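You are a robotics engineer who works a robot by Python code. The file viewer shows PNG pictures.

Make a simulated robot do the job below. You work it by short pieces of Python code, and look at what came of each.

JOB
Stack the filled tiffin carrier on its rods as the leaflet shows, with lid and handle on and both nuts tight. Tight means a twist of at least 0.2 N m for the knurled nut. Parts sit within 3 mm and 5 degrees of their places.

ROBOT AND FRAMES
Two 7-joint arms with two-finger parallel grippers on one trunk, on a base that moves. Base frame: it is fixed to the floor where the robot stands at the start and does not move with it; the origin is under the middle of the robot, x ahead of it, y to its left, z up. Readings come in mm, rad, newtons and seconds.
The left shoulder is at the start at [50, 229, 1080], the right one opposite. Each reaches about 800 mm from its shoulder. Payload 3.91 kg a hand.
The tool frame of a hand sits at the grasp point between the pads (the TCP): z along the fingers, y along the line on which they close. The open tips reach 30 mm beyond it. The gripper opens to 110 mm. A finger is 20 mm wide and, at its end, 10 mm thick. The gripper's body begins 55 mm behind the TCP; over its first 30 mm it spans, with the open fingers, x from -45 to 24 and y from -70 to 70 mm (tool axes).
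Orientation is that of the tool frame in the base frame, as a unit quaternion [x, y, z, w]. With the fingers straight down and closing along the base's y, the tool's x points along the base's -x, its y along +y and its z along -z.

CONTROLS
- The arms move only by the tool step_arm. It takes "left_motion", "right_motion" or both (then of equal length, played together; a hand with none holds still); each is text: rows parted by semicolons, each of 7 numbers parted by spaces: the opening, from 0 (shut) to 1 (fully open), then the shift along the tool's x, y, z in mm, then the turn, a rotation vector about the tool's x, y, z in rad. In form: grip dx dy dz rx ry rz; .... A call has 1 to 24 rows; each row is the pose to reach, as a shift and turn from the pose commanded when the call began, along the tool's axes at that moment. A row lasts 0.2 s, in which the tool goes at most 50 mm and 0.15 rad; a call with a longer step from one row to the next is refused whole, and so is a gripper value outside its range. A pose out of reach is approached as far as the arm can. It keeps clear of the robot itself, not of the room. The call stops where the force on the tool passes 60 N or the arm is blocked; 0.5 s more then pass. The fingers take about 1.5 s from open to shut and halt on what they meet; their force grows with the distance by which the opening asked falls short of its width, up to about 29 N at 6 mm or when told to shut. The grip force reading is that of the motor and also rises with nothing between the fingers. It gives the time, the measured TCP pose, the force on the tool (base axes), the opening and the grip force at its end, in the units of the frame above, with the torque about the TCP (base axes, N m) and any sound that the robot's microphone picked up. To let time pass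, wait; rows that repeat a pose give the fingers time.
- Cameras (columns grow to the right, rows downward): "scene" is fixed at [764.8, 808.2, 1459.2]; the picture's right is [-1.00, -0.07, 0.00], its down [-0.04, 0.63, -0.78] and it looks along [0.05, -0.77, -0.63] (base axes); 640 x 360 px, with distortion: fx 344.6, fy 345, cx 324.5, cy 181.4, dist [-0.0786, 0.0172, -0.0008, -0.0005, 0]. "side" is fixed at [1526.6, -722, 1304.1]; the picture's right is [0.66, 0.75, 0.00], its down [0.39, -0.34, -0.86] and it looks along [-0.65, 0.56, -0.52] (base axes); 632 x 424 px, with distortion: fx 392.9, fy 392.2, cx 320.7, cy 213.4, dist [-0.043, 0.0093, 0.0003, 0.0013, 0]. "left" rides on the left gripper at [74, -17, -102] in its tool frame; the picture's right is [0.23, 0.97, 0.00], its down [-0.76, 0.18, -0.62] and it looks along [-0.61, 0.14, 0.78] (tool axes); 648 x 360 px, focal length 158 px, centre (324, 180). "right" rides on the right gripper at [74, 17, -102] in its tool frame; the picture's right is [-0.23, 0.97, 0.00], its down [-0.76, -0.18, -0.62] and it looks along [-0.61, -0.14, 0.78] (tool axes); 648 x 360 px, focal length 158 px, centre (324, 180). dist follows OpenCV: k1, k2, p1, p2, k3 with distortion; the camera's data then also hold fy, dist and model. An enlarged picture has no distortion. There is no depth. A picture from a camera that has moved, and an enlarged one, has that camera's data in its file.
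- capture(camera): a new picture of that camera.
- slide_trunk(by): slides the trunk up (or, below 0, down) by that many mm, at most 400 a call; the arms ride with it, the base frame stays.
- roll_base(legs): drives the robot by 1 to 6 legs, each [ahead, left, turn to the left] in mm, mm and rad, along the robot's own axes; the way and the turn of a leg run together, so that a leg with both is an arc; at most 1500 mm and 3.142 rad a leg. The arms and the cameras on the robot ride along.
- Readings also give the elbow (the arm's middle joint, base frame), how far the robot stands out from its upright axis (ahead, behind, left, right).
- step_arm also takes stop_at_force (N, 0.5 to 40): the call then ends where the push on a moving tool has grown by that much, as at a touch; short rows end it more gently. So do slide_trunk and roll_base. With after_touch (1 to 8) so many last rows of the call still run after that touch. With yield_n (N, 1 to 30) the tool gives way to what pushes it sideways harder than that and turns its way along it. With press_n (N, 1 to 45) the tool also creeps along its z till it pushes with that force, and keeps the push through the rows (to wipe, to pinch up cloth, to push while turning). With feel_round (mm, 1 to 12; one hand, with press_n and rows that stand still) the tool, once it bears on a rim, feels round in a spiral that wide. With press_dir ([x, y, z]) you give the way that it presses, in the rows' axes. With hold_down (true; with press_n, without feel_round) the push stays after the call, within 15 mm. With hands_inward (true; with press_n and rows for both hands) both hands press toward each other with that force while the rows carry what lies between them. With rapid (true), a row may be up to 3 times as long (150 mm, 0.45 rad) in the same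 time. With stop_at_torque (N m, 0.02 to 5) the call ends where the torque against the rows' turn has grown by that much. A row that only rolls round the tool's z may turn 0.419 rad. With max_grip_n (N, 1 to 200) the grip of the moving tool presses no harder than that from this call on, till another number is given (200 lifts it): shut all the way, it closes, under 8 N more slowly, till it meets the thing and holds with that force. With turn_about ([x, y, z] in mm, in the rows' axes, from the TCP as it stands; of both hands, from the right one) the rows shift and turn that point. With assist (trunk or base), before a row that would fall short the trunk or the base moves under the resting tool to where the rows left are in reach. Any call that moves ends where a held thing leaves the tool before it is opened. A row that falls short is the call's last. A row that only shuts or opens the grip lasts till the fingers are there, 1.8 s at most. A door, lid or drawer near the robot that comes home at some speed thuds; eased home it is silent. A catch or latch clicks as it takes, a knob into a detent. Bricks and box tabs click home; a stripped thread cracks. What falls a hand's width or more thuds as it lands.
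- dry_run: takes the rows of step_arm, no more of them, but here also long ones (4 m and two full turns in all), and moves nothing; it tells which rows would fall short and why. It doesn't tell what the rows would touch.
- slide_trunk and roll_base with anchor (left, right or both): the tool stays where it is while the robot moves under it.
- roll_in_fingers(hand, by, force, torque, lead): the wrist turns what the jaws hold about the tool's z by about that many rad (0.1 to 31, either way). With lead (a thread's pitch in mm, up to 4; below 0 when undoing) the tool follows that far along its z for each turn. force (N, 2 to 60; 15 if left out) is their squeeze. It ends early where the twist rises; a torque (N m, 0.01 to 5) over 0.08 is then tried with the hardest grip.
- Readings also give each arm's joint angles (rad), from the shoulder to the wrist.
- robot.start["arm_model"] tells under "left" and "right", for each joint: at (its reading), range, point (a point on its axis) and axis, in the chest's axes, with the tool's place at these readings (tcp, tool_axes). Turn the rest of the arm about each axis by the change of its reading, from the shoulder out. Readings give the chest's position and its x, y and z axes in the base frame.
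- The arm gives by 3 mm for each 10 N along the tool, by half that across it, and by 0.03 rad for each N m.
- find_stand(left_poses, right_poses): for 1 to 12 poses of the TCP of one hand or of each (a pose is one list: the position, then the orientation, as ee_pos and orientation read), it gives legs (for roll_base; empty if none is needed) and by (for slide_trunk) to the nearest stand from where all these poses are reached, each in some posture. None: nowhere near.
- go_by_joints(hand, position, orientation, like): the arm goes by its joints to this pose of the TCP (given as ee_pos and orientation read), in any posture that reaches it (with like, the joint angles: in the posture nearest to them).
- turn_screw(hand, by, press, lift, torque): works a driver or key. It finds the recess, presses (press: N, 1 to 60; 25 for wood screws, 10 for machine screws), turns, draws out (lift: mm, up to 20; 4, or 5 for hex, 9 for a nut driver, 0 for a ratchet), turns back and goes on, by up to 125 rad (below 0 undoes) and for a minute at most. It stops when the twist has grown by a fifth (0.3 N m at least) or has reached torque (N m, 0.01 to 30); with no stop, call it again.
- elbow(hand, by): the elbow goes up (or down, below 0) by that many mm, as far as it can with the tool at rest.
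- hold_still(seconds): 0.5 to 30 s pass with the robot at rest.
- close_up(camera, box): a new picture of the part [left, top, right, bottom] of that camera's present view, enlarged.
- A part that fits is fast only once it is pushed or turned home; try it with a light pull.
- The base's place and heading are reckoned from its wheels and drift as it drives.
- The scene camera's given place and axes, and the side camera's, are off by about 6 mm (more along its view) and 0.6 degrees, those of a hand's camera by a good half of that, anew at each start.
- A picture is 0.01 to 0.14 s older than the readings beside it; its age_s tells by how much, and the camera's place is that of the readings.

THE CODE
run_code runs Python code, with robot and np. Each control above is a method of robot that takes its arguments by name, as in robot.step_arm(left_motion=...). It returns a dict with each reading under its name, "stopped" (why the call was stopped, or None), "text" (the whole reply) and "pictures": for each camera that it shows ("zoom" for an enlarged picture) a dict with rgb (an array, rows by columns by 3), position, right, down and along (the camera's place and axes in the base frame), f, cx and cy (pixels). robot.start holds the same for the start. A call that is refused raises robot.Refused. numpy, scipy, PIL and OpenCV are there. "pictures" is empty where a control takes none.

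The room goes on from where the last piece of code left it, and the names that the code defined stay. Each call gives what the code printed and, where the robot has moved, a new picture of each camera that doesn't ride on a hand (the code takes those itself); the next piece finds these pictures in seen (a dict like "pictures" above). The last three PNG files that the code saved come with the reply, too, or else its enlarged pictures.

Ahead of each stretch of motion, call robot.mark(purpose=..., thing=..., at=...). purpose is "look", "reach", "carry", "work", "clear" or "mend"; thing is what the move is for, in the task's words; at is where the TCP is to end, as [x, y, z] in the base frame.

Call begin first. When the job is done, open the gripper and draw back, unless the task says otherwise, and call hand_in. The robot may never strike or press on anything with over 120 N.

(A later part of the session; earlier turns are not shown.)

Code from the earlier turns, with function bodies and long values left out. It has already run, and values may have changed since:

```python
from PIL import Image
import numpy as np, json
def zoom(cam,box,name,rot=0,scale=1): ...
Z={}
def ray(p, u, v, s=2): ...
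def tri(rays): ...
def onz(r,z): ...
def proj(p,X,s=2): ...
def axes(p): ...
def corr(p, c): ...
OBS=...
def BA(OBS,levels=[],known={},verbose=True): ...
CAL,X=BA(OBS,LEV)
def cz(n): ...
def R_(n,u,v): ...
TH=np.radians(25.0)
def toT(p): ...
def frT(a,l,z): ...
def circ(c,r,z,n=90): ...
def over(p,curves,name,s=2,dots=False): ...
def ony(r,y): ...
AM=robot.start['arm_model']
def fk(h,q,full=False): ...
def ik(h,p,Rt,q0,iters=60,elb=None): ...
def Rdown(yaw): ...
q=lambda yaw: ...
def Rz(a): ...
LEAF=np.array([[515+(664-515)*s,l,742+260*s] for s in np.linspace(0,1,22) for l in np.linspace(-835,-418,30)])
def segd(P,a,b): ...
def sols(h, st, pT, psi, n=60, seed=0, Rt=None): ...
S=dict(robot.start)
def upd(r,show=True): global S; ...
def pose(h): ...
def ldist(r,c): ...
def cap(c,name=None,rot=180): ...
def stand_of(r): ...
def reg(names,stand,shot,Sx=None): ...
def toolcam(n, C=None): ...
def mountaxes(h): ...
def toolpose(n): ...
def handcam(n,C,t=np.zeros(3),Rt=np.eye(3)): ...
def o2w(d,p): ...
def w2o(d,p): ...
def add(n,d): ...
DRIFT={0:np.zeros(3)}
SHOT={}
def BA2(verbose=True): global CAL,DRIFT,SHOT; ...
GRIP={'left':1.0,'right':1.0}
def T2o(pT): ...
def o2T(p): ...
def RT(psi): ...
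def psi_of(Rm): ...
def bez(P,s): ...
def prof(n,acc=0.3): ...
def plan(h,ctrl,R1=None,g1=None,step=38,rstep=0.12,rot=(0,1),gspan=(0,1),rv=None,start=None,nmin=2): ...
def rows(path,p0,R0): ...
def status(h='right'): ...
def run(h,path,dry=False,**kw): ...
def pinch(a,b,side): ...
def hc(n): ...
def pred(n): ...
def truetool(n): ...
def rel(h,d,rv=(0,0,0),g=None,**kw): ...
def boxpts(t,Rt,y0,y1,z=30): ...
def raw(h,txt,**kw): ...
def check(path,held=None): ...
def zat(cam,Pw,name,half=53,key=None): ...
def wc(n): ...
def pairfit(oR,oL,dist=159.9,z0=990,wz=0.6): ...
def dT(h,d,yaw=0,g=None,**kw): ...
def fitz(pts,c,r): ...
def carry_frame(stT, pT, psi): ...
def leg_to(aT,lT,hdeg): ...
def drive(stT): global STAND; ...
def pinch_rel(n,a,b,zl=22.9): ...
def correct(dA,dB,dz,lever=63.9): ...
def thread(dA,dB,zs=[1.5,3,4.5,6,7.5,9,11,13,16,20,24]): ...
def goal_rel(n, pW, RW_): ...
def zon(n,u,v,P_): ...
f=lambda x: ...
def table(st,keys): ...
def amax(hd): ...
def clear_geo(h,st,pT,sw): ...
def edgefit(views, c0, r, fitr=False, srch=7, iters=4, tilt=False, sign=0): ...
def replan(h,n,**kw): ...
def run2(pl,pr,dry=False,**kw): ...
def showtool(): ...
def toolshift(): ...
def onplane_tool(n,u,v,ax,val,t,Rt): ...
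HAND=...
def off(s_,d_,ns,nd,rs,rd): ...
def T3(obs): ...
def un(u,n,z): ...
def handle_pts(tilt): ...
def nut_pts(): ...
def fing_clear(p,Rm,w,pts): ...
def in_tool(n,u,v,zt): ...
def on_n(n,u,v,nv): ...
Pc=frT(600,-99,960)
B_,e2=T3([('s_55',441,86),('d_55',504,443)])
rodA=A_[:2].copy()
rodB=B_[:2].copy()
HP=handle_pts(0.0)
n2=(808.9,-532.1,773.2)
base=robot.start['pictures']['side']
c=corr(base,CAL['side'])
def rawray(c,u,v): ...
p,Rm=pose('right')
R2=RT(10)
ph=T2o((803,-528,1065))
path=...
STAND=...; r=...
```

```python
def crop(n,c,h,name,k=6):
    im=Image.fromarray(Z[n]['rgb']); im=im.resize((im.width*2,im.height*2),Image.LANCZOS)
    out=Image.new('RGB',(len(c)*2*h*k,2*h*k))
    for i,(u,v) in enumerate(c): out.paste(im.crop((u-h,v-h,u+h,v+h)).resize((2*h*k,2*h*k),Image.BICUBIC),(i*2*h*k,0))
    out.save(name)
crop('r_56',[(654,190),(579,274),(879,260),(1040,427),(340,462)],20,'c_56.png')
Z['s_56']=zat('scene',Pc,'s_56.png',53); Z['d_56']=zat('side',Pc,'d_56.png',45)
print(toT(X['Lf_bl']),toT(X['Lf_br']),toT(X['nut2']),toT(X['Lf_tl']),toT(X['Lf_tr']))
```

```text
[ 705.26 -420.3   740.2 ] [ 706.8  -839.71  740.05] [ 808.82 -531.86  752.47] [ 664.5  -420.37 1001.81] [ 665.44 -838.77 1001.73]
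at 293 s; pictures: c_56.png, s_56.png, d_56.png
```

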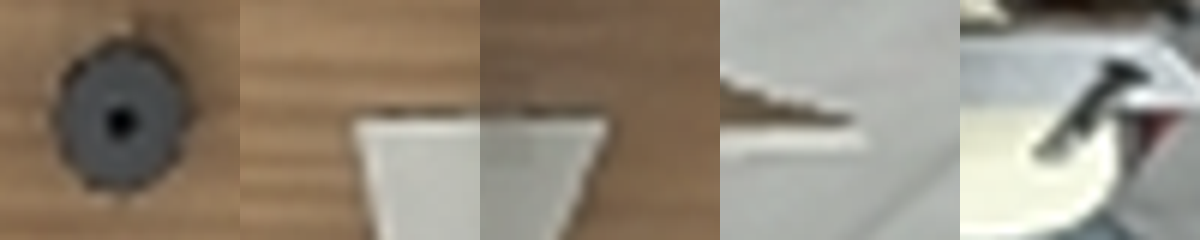

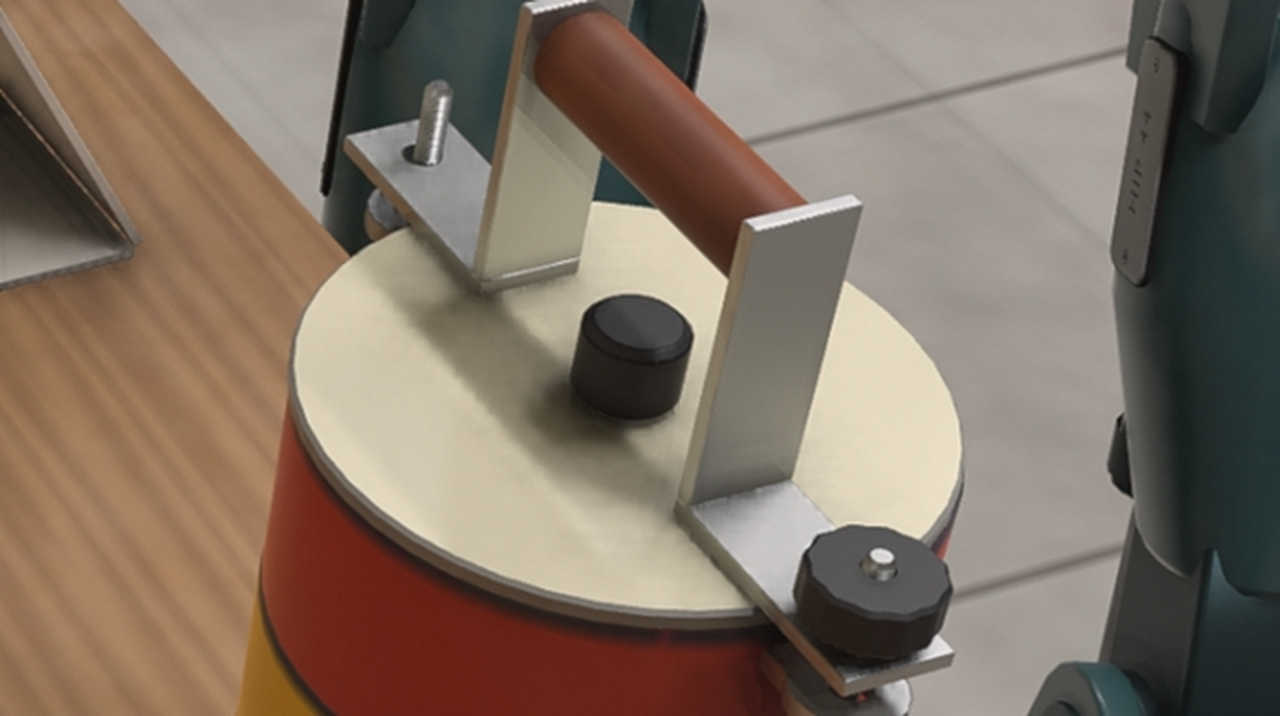

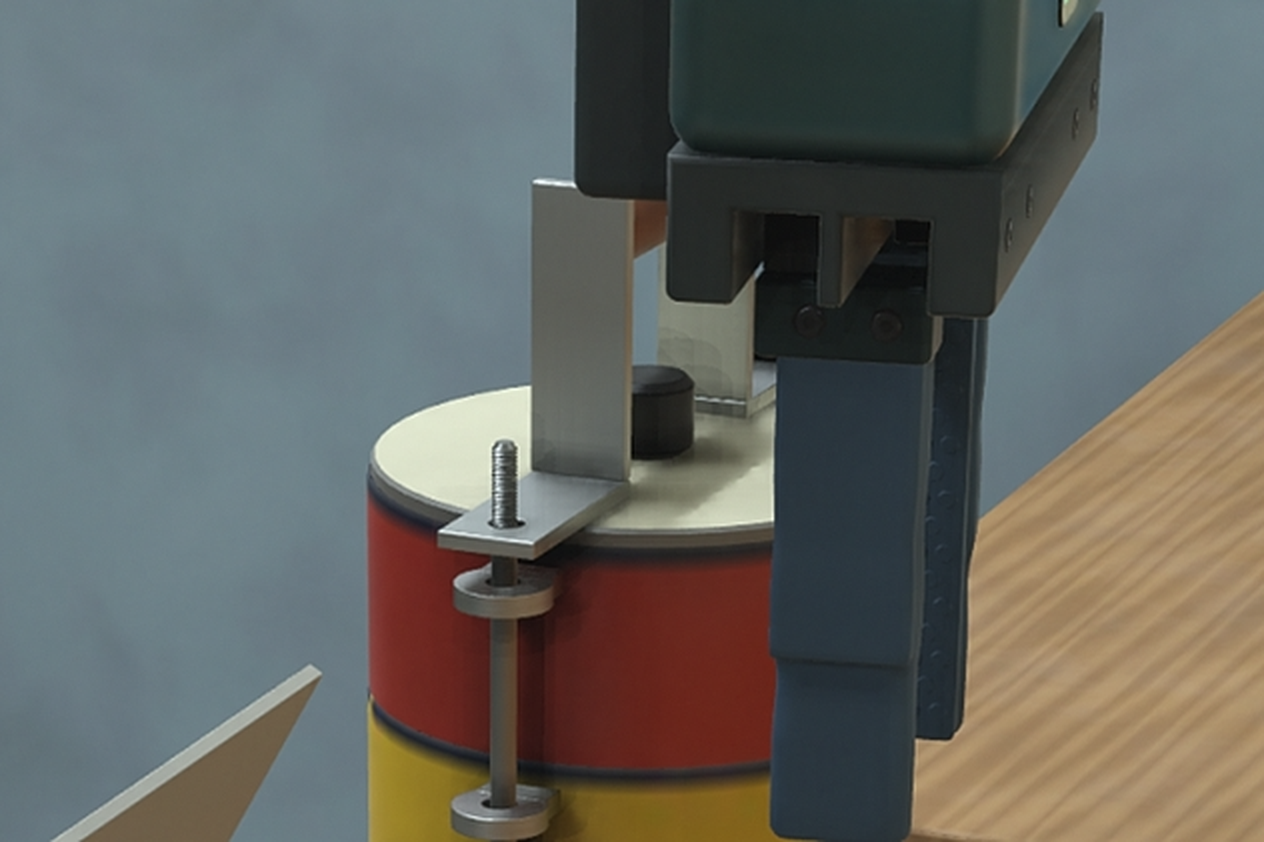

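```python
add('r_56',{'nut2':(654.2,190.0),'Lf_bl':(577.5,273.7),'Lf_br':(881.2,259.7),'Lf_tr':(1044.5,429.8),'rodB2':(333.8,467.5)})
add('s_56',{'rodB2':(440,86)}); add('d_56',{'rodB2':(504,443)}); X['rodB2']=frT(*B_)
BA2(False); print(DRIFT[STAND],SHOT['r56'],toT(X['nut2']),toT(X['rodB2']))
for k in ['nut2','Lf_bl','Lf_br','Lf_tr','rodB2']: print(k,[np.round(proj(wc(n),X[k])-[u,v],1) for n,u,v in OBS[k] if n=='r_56'])
status('right')
x,y,h=S['robot x, y, heading']; print('base',o2T([x,y,0]),np.degrees(h-TH+DRIFT[STAND][2]))
def swivel(h='right'):
    p,Rm=pose(h); sh=np.array(S['chest position'])+np.array(S['chest axes']).T@np.array(AM[h]['point'][1]); W=p-190*Rm[:,2]; E=np.array(S[h+'_elbow'])
    u=(W-sh)/np.linalg.norm(W-sh); dn=np.array([0,0,-1.]); dn-=u*(dn@u); dn/=np.linalg.norm(dn); out=np.cross(dn,u)*(1 if h=='right' else -1)
    return np.degrees(np.arctan2((E-sh)@out,(E-sh)@dn))
print(swivel())
n2T=toT(X['nut2'])
R2=RT(10); pgo=T2o((n2T[0],n2T[1],860))+0.7*R2[:,0]
path=plan('right',[pgo],R2,0.38,step=36)
r=run('right',path); print(swivel())
Z['r_57']=cap('right','r_57.png',0); reg(['r_57'],STAND,'r57'); print(proj(hc('r_57'),X['nut2']))
stn=(*o2T([x,y,0])[:2],np.degrees(h-TH+DRIFT[STAND][2]),S['chest position'][2])
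print([(sw,round(clear_geo('right',stn,n2,sw)[0])) for sw in (90,100,110,120,130)])
```

```text
[-13.05   7.88   0.03] [-0.02  0.01 -0.19  0.    0.    0.  ] [ 808.81 -531.92  752.49] [ 598.8  -177.61  975.14]
nut2 [array([0.2, 0.1])]
Lf_bl [array([0.9, 0.2])]
Lf_br [array([-0.6, -0.5])]
Lf_tr [array([-0.2, -0.3])]
rodB2 [array([-0.2,  0.2])]
right T [ 808.34 -529.91 1066.3 ] psi 10.41 z axis [-0.02 -0.11] F [0.0, -0.1, 0.8] tq [0.01, 0.03, -0.02] w 41.8 gf 0.1
   q [1.597, 1.963, -1.541, 1.918, -1.564, 1.627, 0.808] sh [ 425.16 -530.77 1240.94] elbow [ 627.6  -766.48 1240.9 ] leaf clear 182 rod clear 445
base [ 203.17 -453.41    0.  ] 59.45878700443107
88.03335581994583
t 295.1 stopped None
["right joints allow a turn about the tool's z of: [2.094, -3.84]"]
right T [ 808.78 -530.65  858.1 ] psi 9.90 z axis [-0.15 -0.21] F [0.5, 0.6, -0.1] tq [0.01, -0.01, -0.01] w 41.8 gf 0.2
   q [1.365, 1.742, -2.047, 1.716, -1.641, 0.899, 0.853] sh [ 425.77 -530.38 1240.1 ] elbow [ 670.58 -720.21 1237.1 ] leaf clear 92 rod clear 364
119.33247406359963
[655.97 252.95]
[(90, 0), (100, 20), (110, 37), (120, 51), (130, 61)]
at 295 s; pictures: scene, side, r_57.png
```

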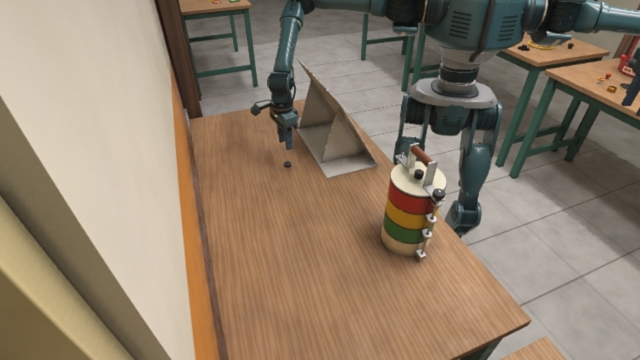

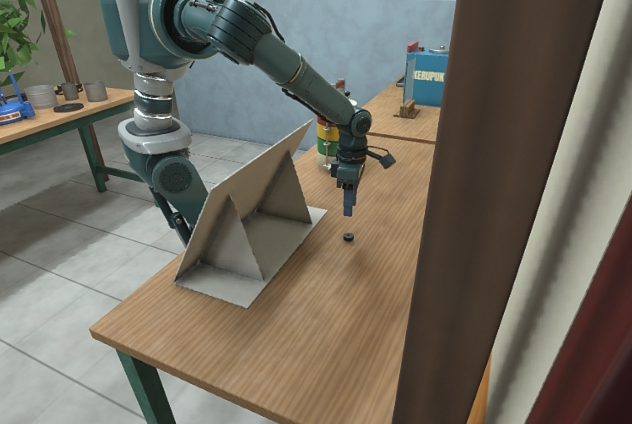

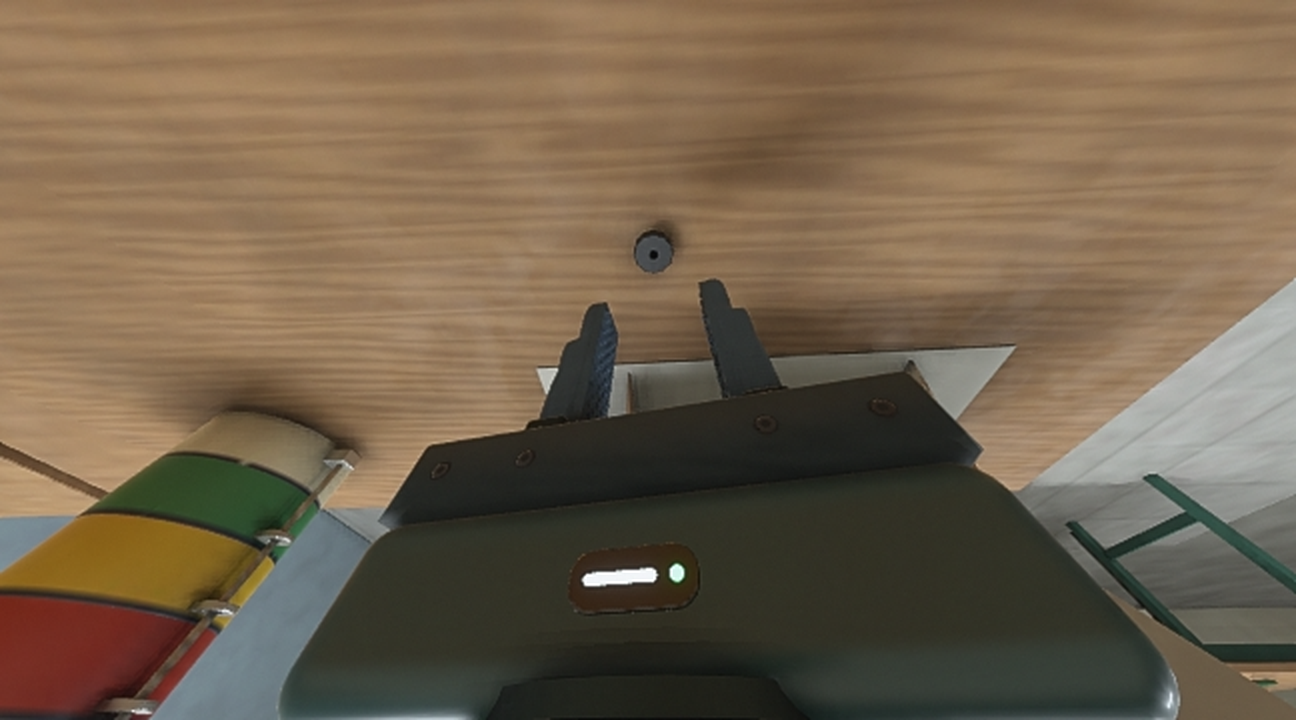

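```python
def blob(n,u,v,r=4):
    im=Z[n]['rgb'].astype(float).mean(2); x0,y0=int(u/2),int(v/2)
    sub=im[y0-r:y0+r+1,x0-r:x0+r+1]; w=np.clip(np.median(sub)-sub-8,0,None); ys,xs=np.mgrid[y0-r:y0+r+1,x0-r:x0+r+1]
    return 2*((w*xs).sum()/w.sum()+.5),2*((w*ys).sum()/w.sum()+.5)
uv=blob('r_57',654,255); print(uv)
add('r_57',{'nut2':uv,'Lf_bl':(536.5,367),'Lf_br':(1018,345.5)}); BA2(False)
print(DRIFT[STAND],SHOT['r57'],[np.round(proj(wc('r_57'),X[k])-[u,v],1) for k in ['nut2','Lf_bl','Lf_br'] for n,u,v in OBS[k] if n=='r_57'])
t,Rt=truetool('r_57'); print('nut in tool',Rt.T@(X['nut2']-t),in_tool('r_57',*uv,105.6))
R2W=Rdown(np.radians(10)+TH); pW=X['nut2']+0.7*R2W[:,0]; pW[2]=773.4
pgo,Rgo=goal_rel('r_57',pW,R2W); print(o2T(pgo))
path=plan('right',[pgo],Rgo,0.38,step=20)
r=run('right',path,stop_at_force=6); print(swivel())
Z['r_58']=cap('right','r_58.png',0); reg(['r_58'],STAND,'r58')
Z['s_58']=zat('scene',X['nut2'],'s_58.png',26); Z['d_58']=zat('side',X['nut2'],'d_58.png',30)
```

```text
(np.float64(653.8012646793135), np.float64(254.92411924119241))
[-12.18   7.43   0.02] [ 0.2  -0.19 -0.02  0.    0.    0.  ] [array([ 0.4, -1.3]), array([0.4, 1.2]), array([-0.2,  0.1])]
nut in tool [ -0.01  -0.29 105.91] [ -0.66  -0.71 105.6 ]
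[ 809.37 -531.59  773.08]
t 298.8 stopped None
["right joints allow a turn about the tool's z of: [2.094, -3.84]"]
right T [ 809.04 -532.59  774.9 ] psi 9.74 z axis [-0.08  0.24] F [0.0, 0.0, 0.9] tq [-0.01, 0.0, 0.01] w 41.8 gf 0.0
   q [1.199, 1.503, -2.19, 1.506, -1.513, 0.578, 0.843] sh [ 426.02 -531.02 1240.07] elbow [ 708.   -661.62 1214.  ] leaf clear 69 rod clear 361
138.12338275922679
at 299 s; pictures: scene, side, r_58.png, s_58.png, d_58.png
```

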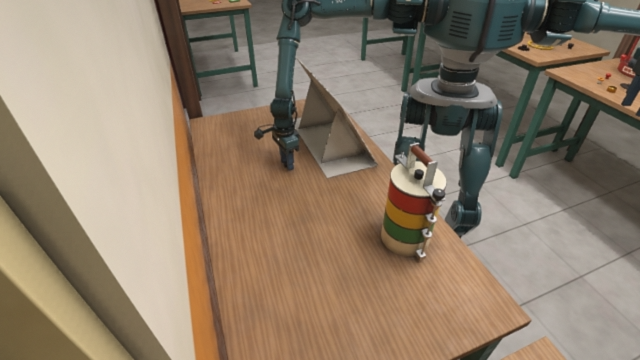

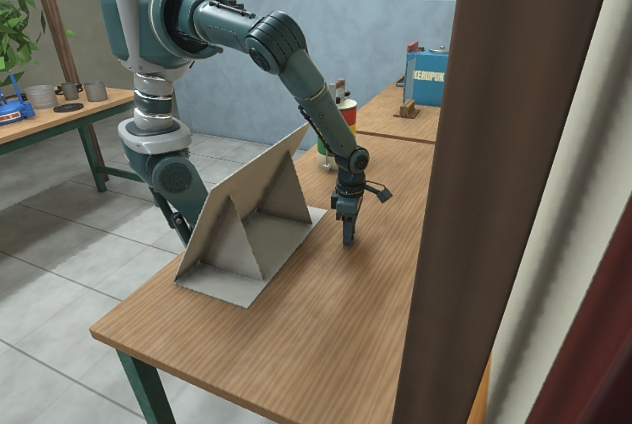

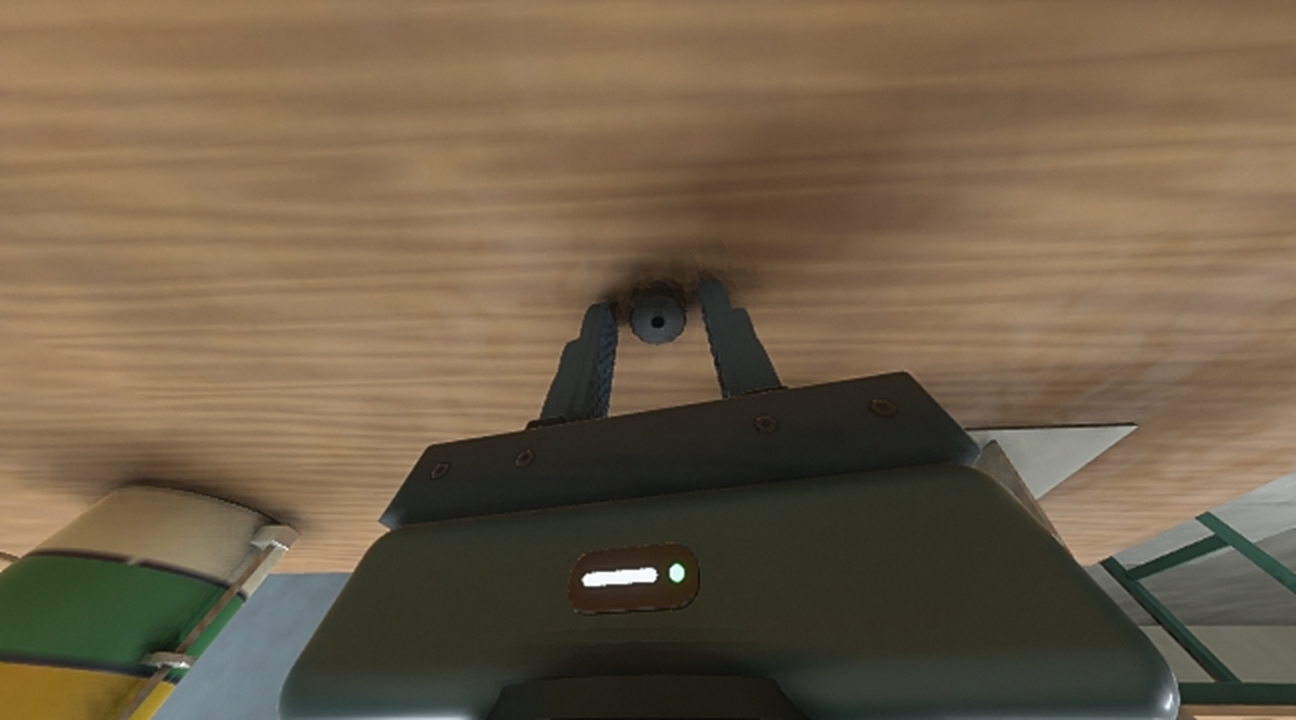

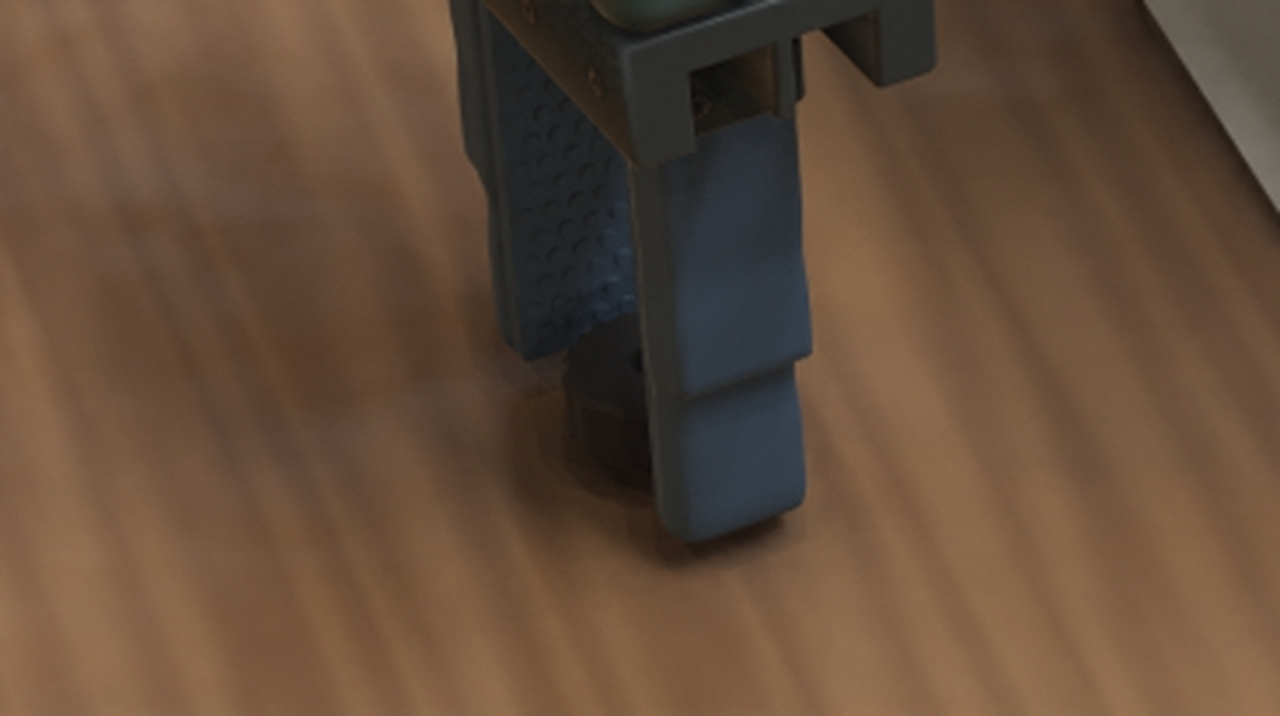

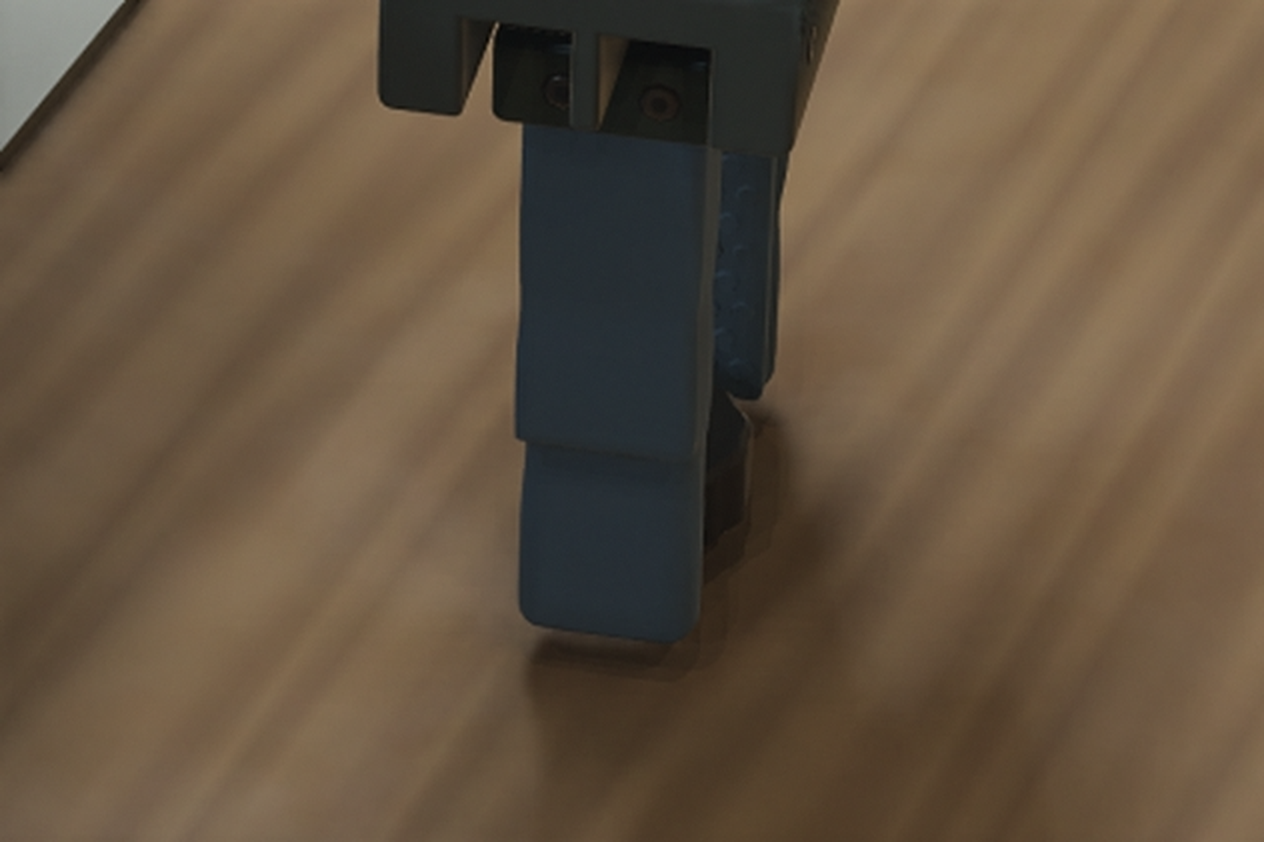

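```python
uv=blob('r_58',657.5,322); print(uv,o2T(toolpose('r_58')[0]))
for zt in (20.5,21.5,22.5): print(in_tool('r_58',*uv,zt))
print([(n,u,v) for n,u,v in OBS['nut1'] if n.startswith('r_3')])
for n in ('r_35','r_36','r_37'):
    try: print(n,blob(n,657.5,323))
    except Exception as e: print(e)
```

```text
(np.float64(657.9470927187009), np.float64(322.2299633315872)) [ 808.97 -531.77  774.35]
[-0.83  0.41 20.5 ]
[-1.43  0.31 21.5 ]
[-2.04  0.2  22.5 ]
[('r_34', 631, 478)]
code103:5: RuntimeWarning: invalid value encountered in scalar divide
  return 2*((w*xs).sum()/w.sum()+.5),2*((w*ys).sum()/w.sum()+.5)
r_35 (np.float64(nan), np.float64(nan))
r_36 (np.float64(nan), np.float64(nan))
r_37 (np.float64(665.0), np.float64(326.99999999999994))
at 299 s; pictures: none, as the robot has not moved
```

```python
r=raw('right','0.36 -0.6 0 0.7 0 0 0; 0 -0.6 0 0.7 0 0 0')
Z['r_59']=cap('right','r_59.png',0); reg(['r_59'],STAND,'r59'); uv=blob('r_59',657.5,322); print(uv,in_tool('r_59',*uv,21.0))
B_=toT(X['rodB2']); RB=RT(85)
pB=T2o((B_[0],B_[1],1018.5))+1.0*RB[:,0]
p,Rm=pose('right')
pathB=plan('right',[p+[0,0,200],T2o((800,-400,1070)),T2o((615,-215,1085)),pB+[0,0,30],pB],RB,0,step=40,rstep=0.12,rot=(0.2,0.88))
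from scipy.spatial import cKDTree
kLf=cKDTree(LEAF); kH=cKDTree(HP)
stn=(*o2T([*S['robot x, y, heading'][:2],0])[:2],np.degrees(S['robot x, y, heading'][2]-TH+DRIFT[STAND][2]),S['chest position'][2])
for p_,R,g in pathB:
    H=np.array([o2T(p_+R@v) for v in HAND]); print(np.round(o2T(p_)),round(psi_of(R)),'leaf %.0f handle %.0f fing %.0f arm %.0f'%(kLf.query(H)[0].min(),kH.query(H)[0].min(),fing_clear(p_,R,26,HP),clear_geo('right',stn,o2T(p_),100)[0]))
run('right',pathB,dry=True)
```

```text
t 299.8 stopped None
["right joints allow a turn about the tool's z of: [2.094, -3.84]"]
right T [ 807.06 -531.62  773.4 ] psi 10.33 z axis [-0.08  0.24] F [-0.5, -1.6, 0.5] tq [0.01, -0.02, 0.0] w 26.0 gf 29.0
   q [1.194, 1.497, -2.19, 1.504, -1.513, 0.572, 0.84] sh [ 425.88 -531.07 1240.1 ] elbow [ 708.81 -661.76 1215.  ] leaf clear 67 rod clear 359
(np.float64(656.3347826086957), np.float64(323.10434782608695)) [-1.42 -0.45 21.  ]
[ 807. -532.  777.] 10 leaf 106 handle 385 fing 406 arm 22
[ 807. -531.  786.] 10 leaf 103 handle 383 fing 406 arm 27
[ 807. -531.  800.] 10 leaf 100 handle 380 fing 405 arm 35
[ 807. -529.  819.] 10 leaf 100 handle 376 fing 403 arm 47
[ 806. -525.  842.] 10 leaf 101 handle 371 fing 399 arm 61
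[ 805. -518.  867.] 10 leaf 97 handle 365 fing 393 arm 77
[ 802. -509.  893.] 11 leaf 90 handle 355 fing 383 arm 95
[ 798. -496.  918.] 14 leaf 86 handle 342 fing 370 arm 112
[ 792. -480.  942.] 19 leaf 80 handle 327 fing 354 arm 128
[ 785. -463.  963.] 24 leaf 75 handle 309 fing 336 arm 141
[ 775. -443.  983.] 30 leaf 72 handle 289 fing 315 arm 152
[ 765. -422.  999.] 36 leaf 73 handle 265 fing 291 arm 161
[ 753. -400. 1013.] 42 leaf 68 handle 240 fing 266 arm 169
[ 739. -377. 1026.] 49 leaf 70 handle 216 fing 240 arm 178
[ 725. -354. 1036.] 56 leaf 76 handle 194 fing 216 arm 187
[ 710. -331. 1044.] 62 leaf 90 handle 173 fing 190 arm 195
[ 694. -308. 1050.] 68 leaf 104 handle 154 fing 164 arm 202
[ 678. -285. 1054.] 74 leaf 123 handle 129 fing 137 arm 208
[ 661. -261. 1056.] 79 leaf 144 handle 106 fing 112 arm 211
[ 644. -239. 1056.] 83 leaf 166 handle 85 fing 88 arm 211
[ 629. -219. 1053.] 85 leaf 186 handle 66 fing 68 arm 209
[ 616. -201. 1048.] 85 leaf 202 handle 49 fing 51 arm 208
[ 606. -187. 1040.] 85 leaf 212 handle 37 fing 38 arm 205
[ 600. -179. 1030.] 85 leaf 216 handle 29 fing 27 arm 201
[ 599. -177. 1022.] 85 leaf 215 handle 27 fing 25 arm 198
[ 599. -177. 1018.] 85 leaf 214 handle 27 fing 25 arm 197
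26 rows; every row is in reach
at 300 s; pictures: scene, side, r_59.png
```

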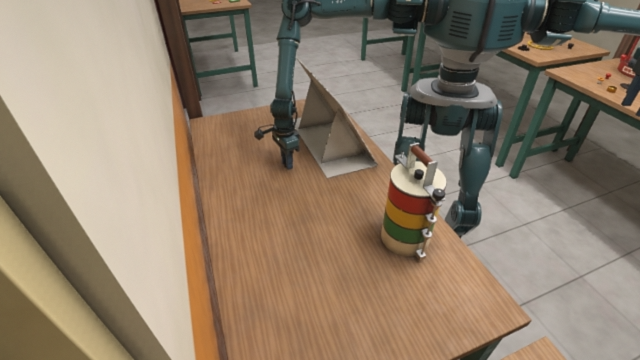

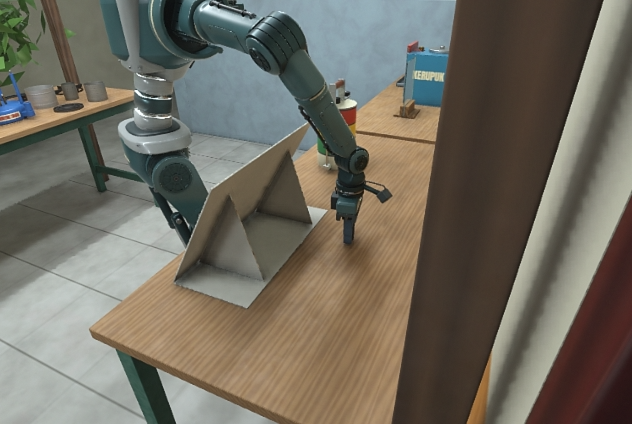

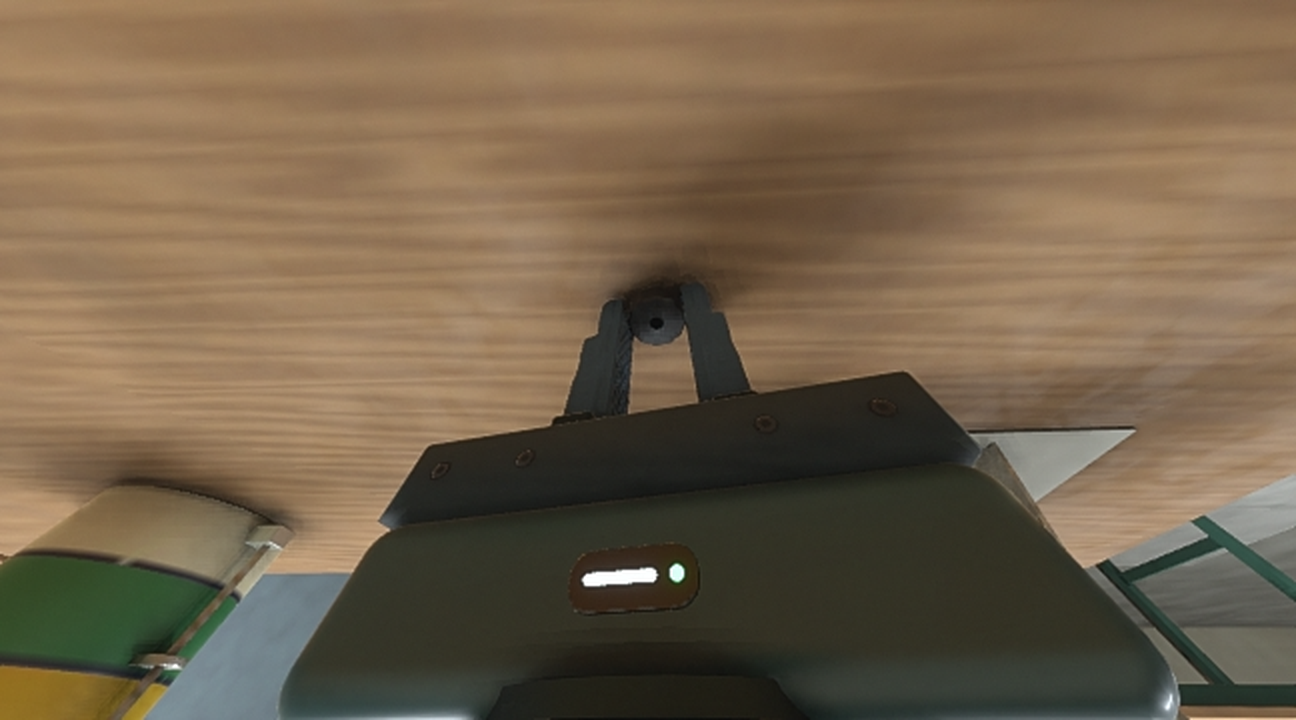

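```python
pB=T2o((B_[0],B_[1],1018.5))+1.3*RB[:,0]
pathB=plan('right',[p+[0,0,200],T2o((800,-400,1070)),T2o((615,-215,1085)),pB+[0,0,30],pB],RB,0,step=45,rstep=0.135,rot=(0.2,0.88))
print(len(pathB))
robot.mark(purpose='carry',thing='second knurled nut onto the free rod',at=[float(v) for v in T2o((B_[0],B_[1],996.5))])
r=run('right',pathB)
Pn=frT(B_[0],B_[1],985)
Z['s_60']=zat('scene',Pn,'s_60.png',22); Z['d_60']=zat('side',Pn,'d_60.png',22)
Z['r_60']=cap('right','r_60.png',0); reg(['r_60'],STAND,'r60')
```

```text
23
t 304.7 stopped None
["right joints allow a turn about the tool's z of: [2.443, -3.491]"]
right T [ 599.49 -175.57 1017.8 ] psi 84.62 z axis [0.26 0.01] F [-1.1, 0.7, -1.0] tq [0.02, 0.06, 0.02] w 26.0 gf 29.0
   q [1.497, 0.827, -1.583, 1.855, -1.644, 1.522, 0.588] sh [ 425.82 -531.47 1239.8 ] elbow [ 725.36 -446.14 1227.7 ] leaf clear 168 rod clear 137
at 305 s; pictures: scene, side, s_60.png, d_60.png, r_60.png
```

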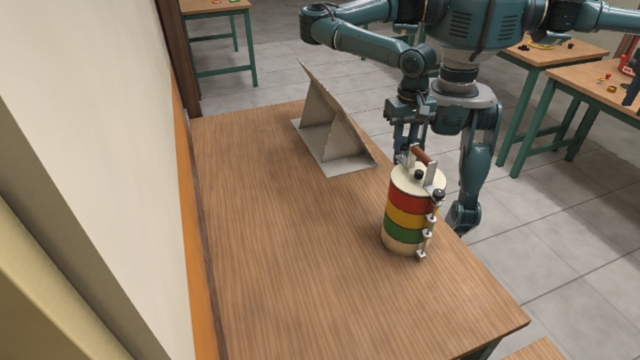

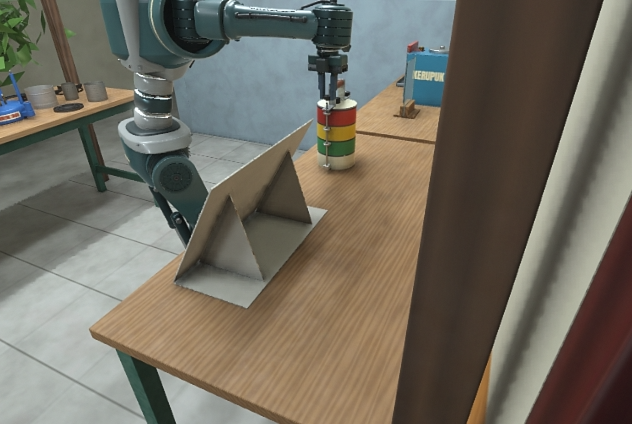

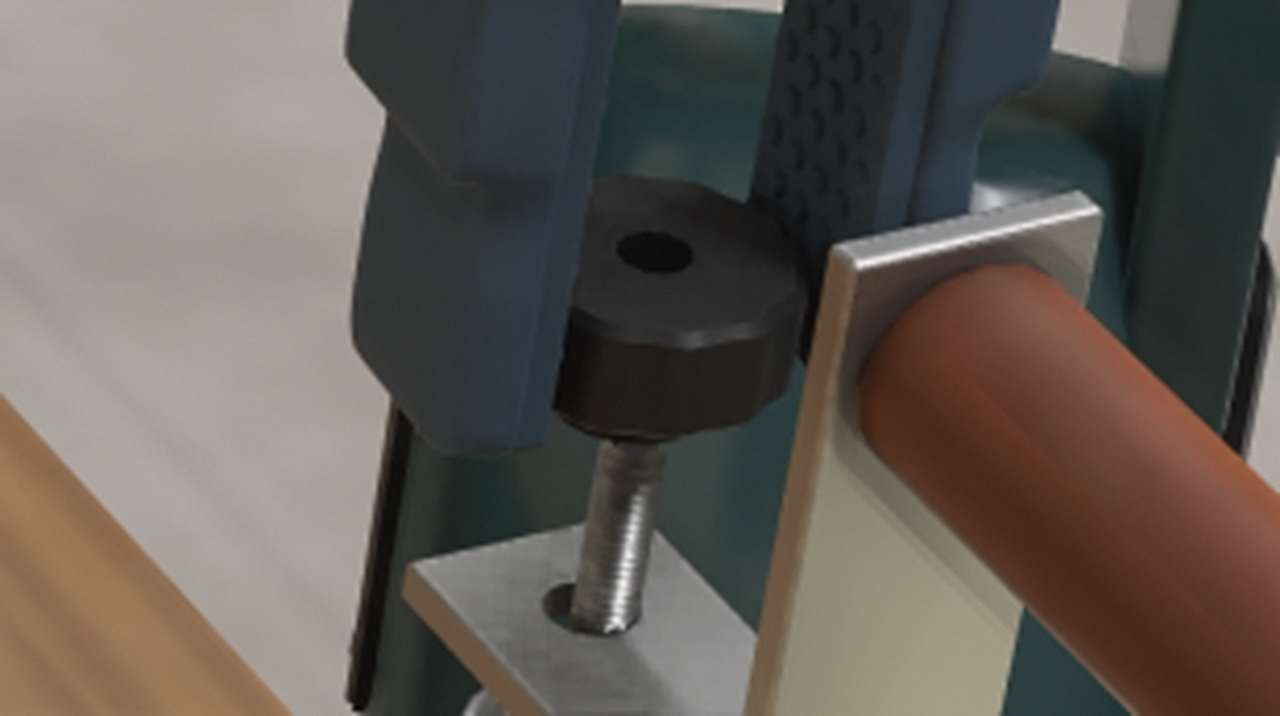

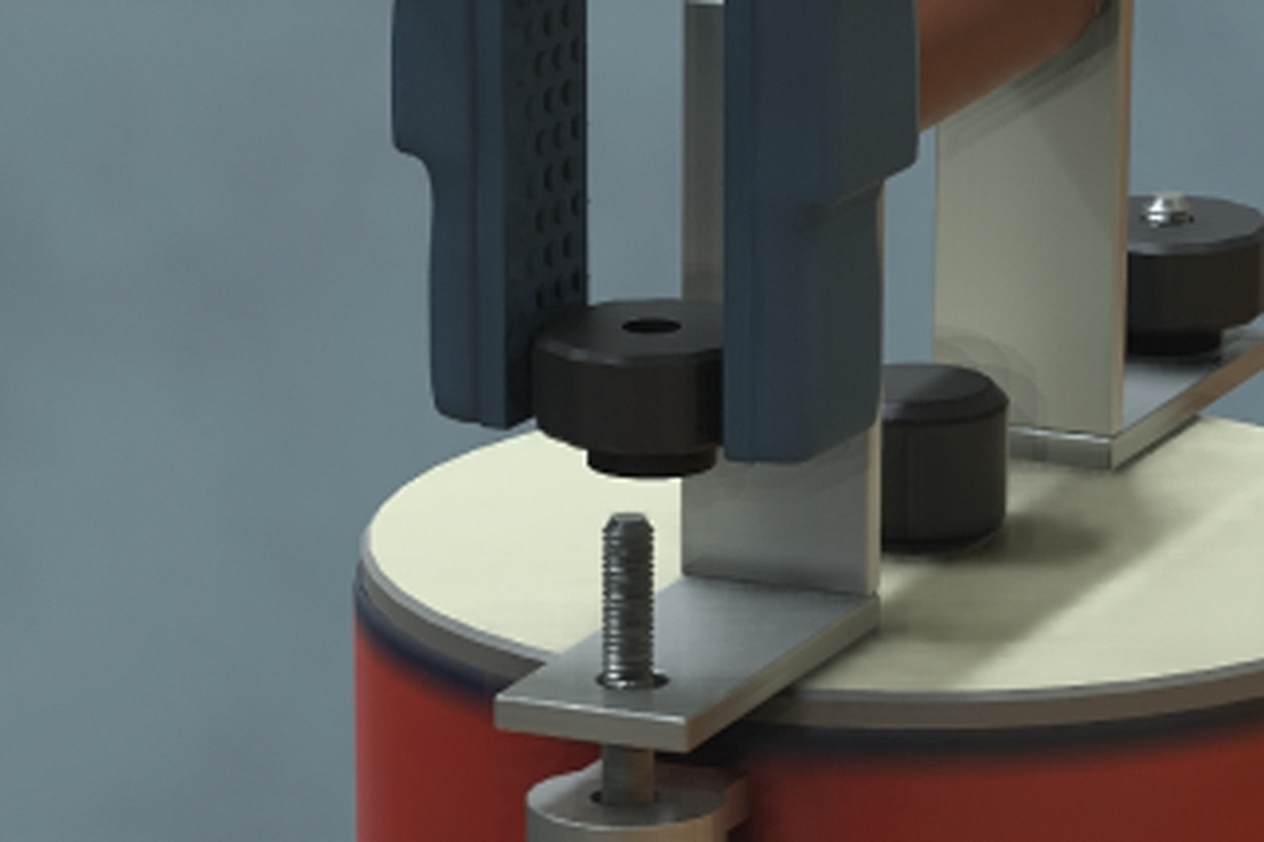

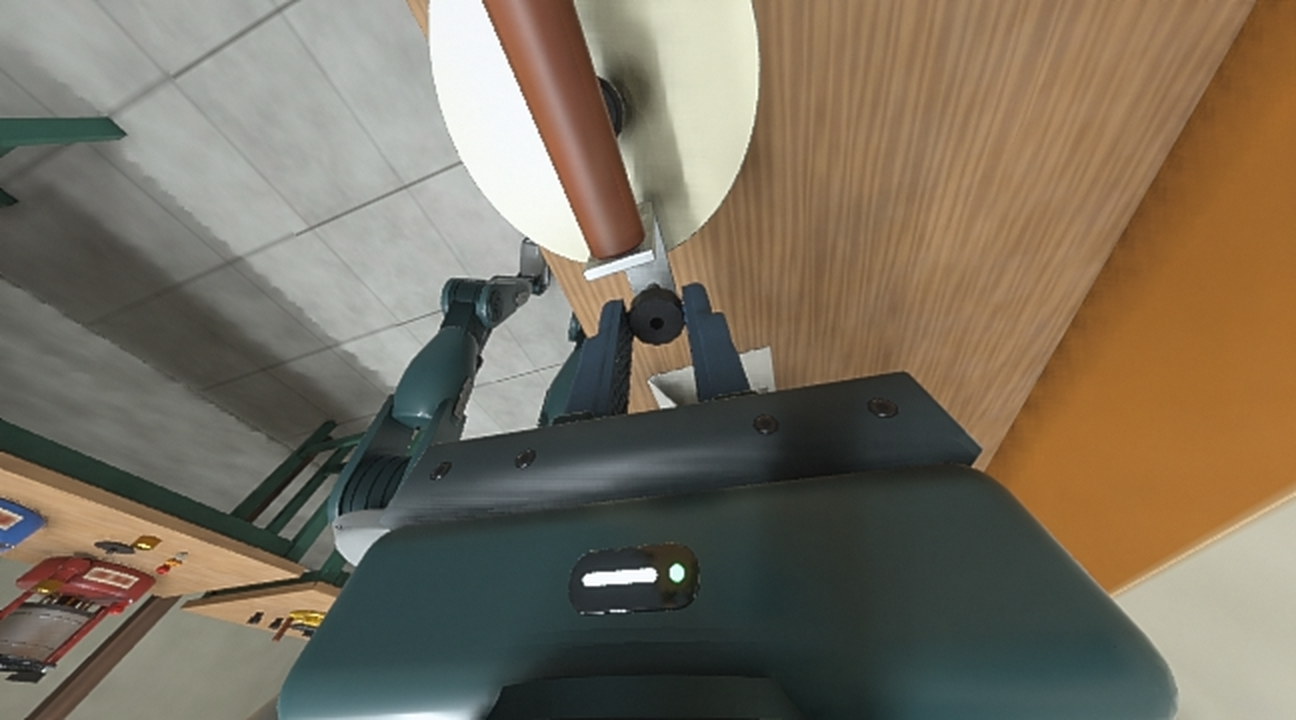

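```python
d1=off('s_60','d_60',(654,252),(652,325),(606,616),(628,680))
d2=off('s_60','d_60',(654,252),(652,325),(635,432),(628,516))
print(o2T(toolpose('r_60')[0]))
```

```text
nut [ 601.19 -176.34  996.57] [0.1, 0.1] rod [ 598.77 -177.43  956.88] [0.1, 0.1] diff [ 2.42  1.1  39.69]
nut [ 601.19 -176.34  996.57] [0.1, 0.1] rod [ 598.8  -178.12  975.83] [0.2, 0.2] diff [ 2.39  1.78 20.73]
[ 599.9  -175.19 1017.72]
at 305 s; pictures: none, as the robot has not moved
```

```python
r=run('right',dT('right',(-2.4,-1.25,-3.6),step=3))
Z['s_61']=zat('scene',Pn,'s_61.png',22); Z['d_61']=zat('side',Pn,'d_61.png',22)
```

```text
t 305.4 stopped None
["right joints allow a turn about the tool's z of: [2.443, -3.491]"]
right T [ 597.72 -176.11 1015.2 ] psi 84.62 z axis [0.4  0.22] F [0.8, -0.1, -1.1] tq [0.01, 0.01, 0.02] w 26.0 gf 28.8
   q [1.491, 0.827, -1.587, 1.862, -1.653, 1.515, 0.595] sh [ 425.76 -531.34 1239.8 ] elbow [ 724.2  -448.79 1220.2 ] leaf clear 162 rod clear 134
at 305 s; pictures: scene, side, s_61.png, d_61.png
```

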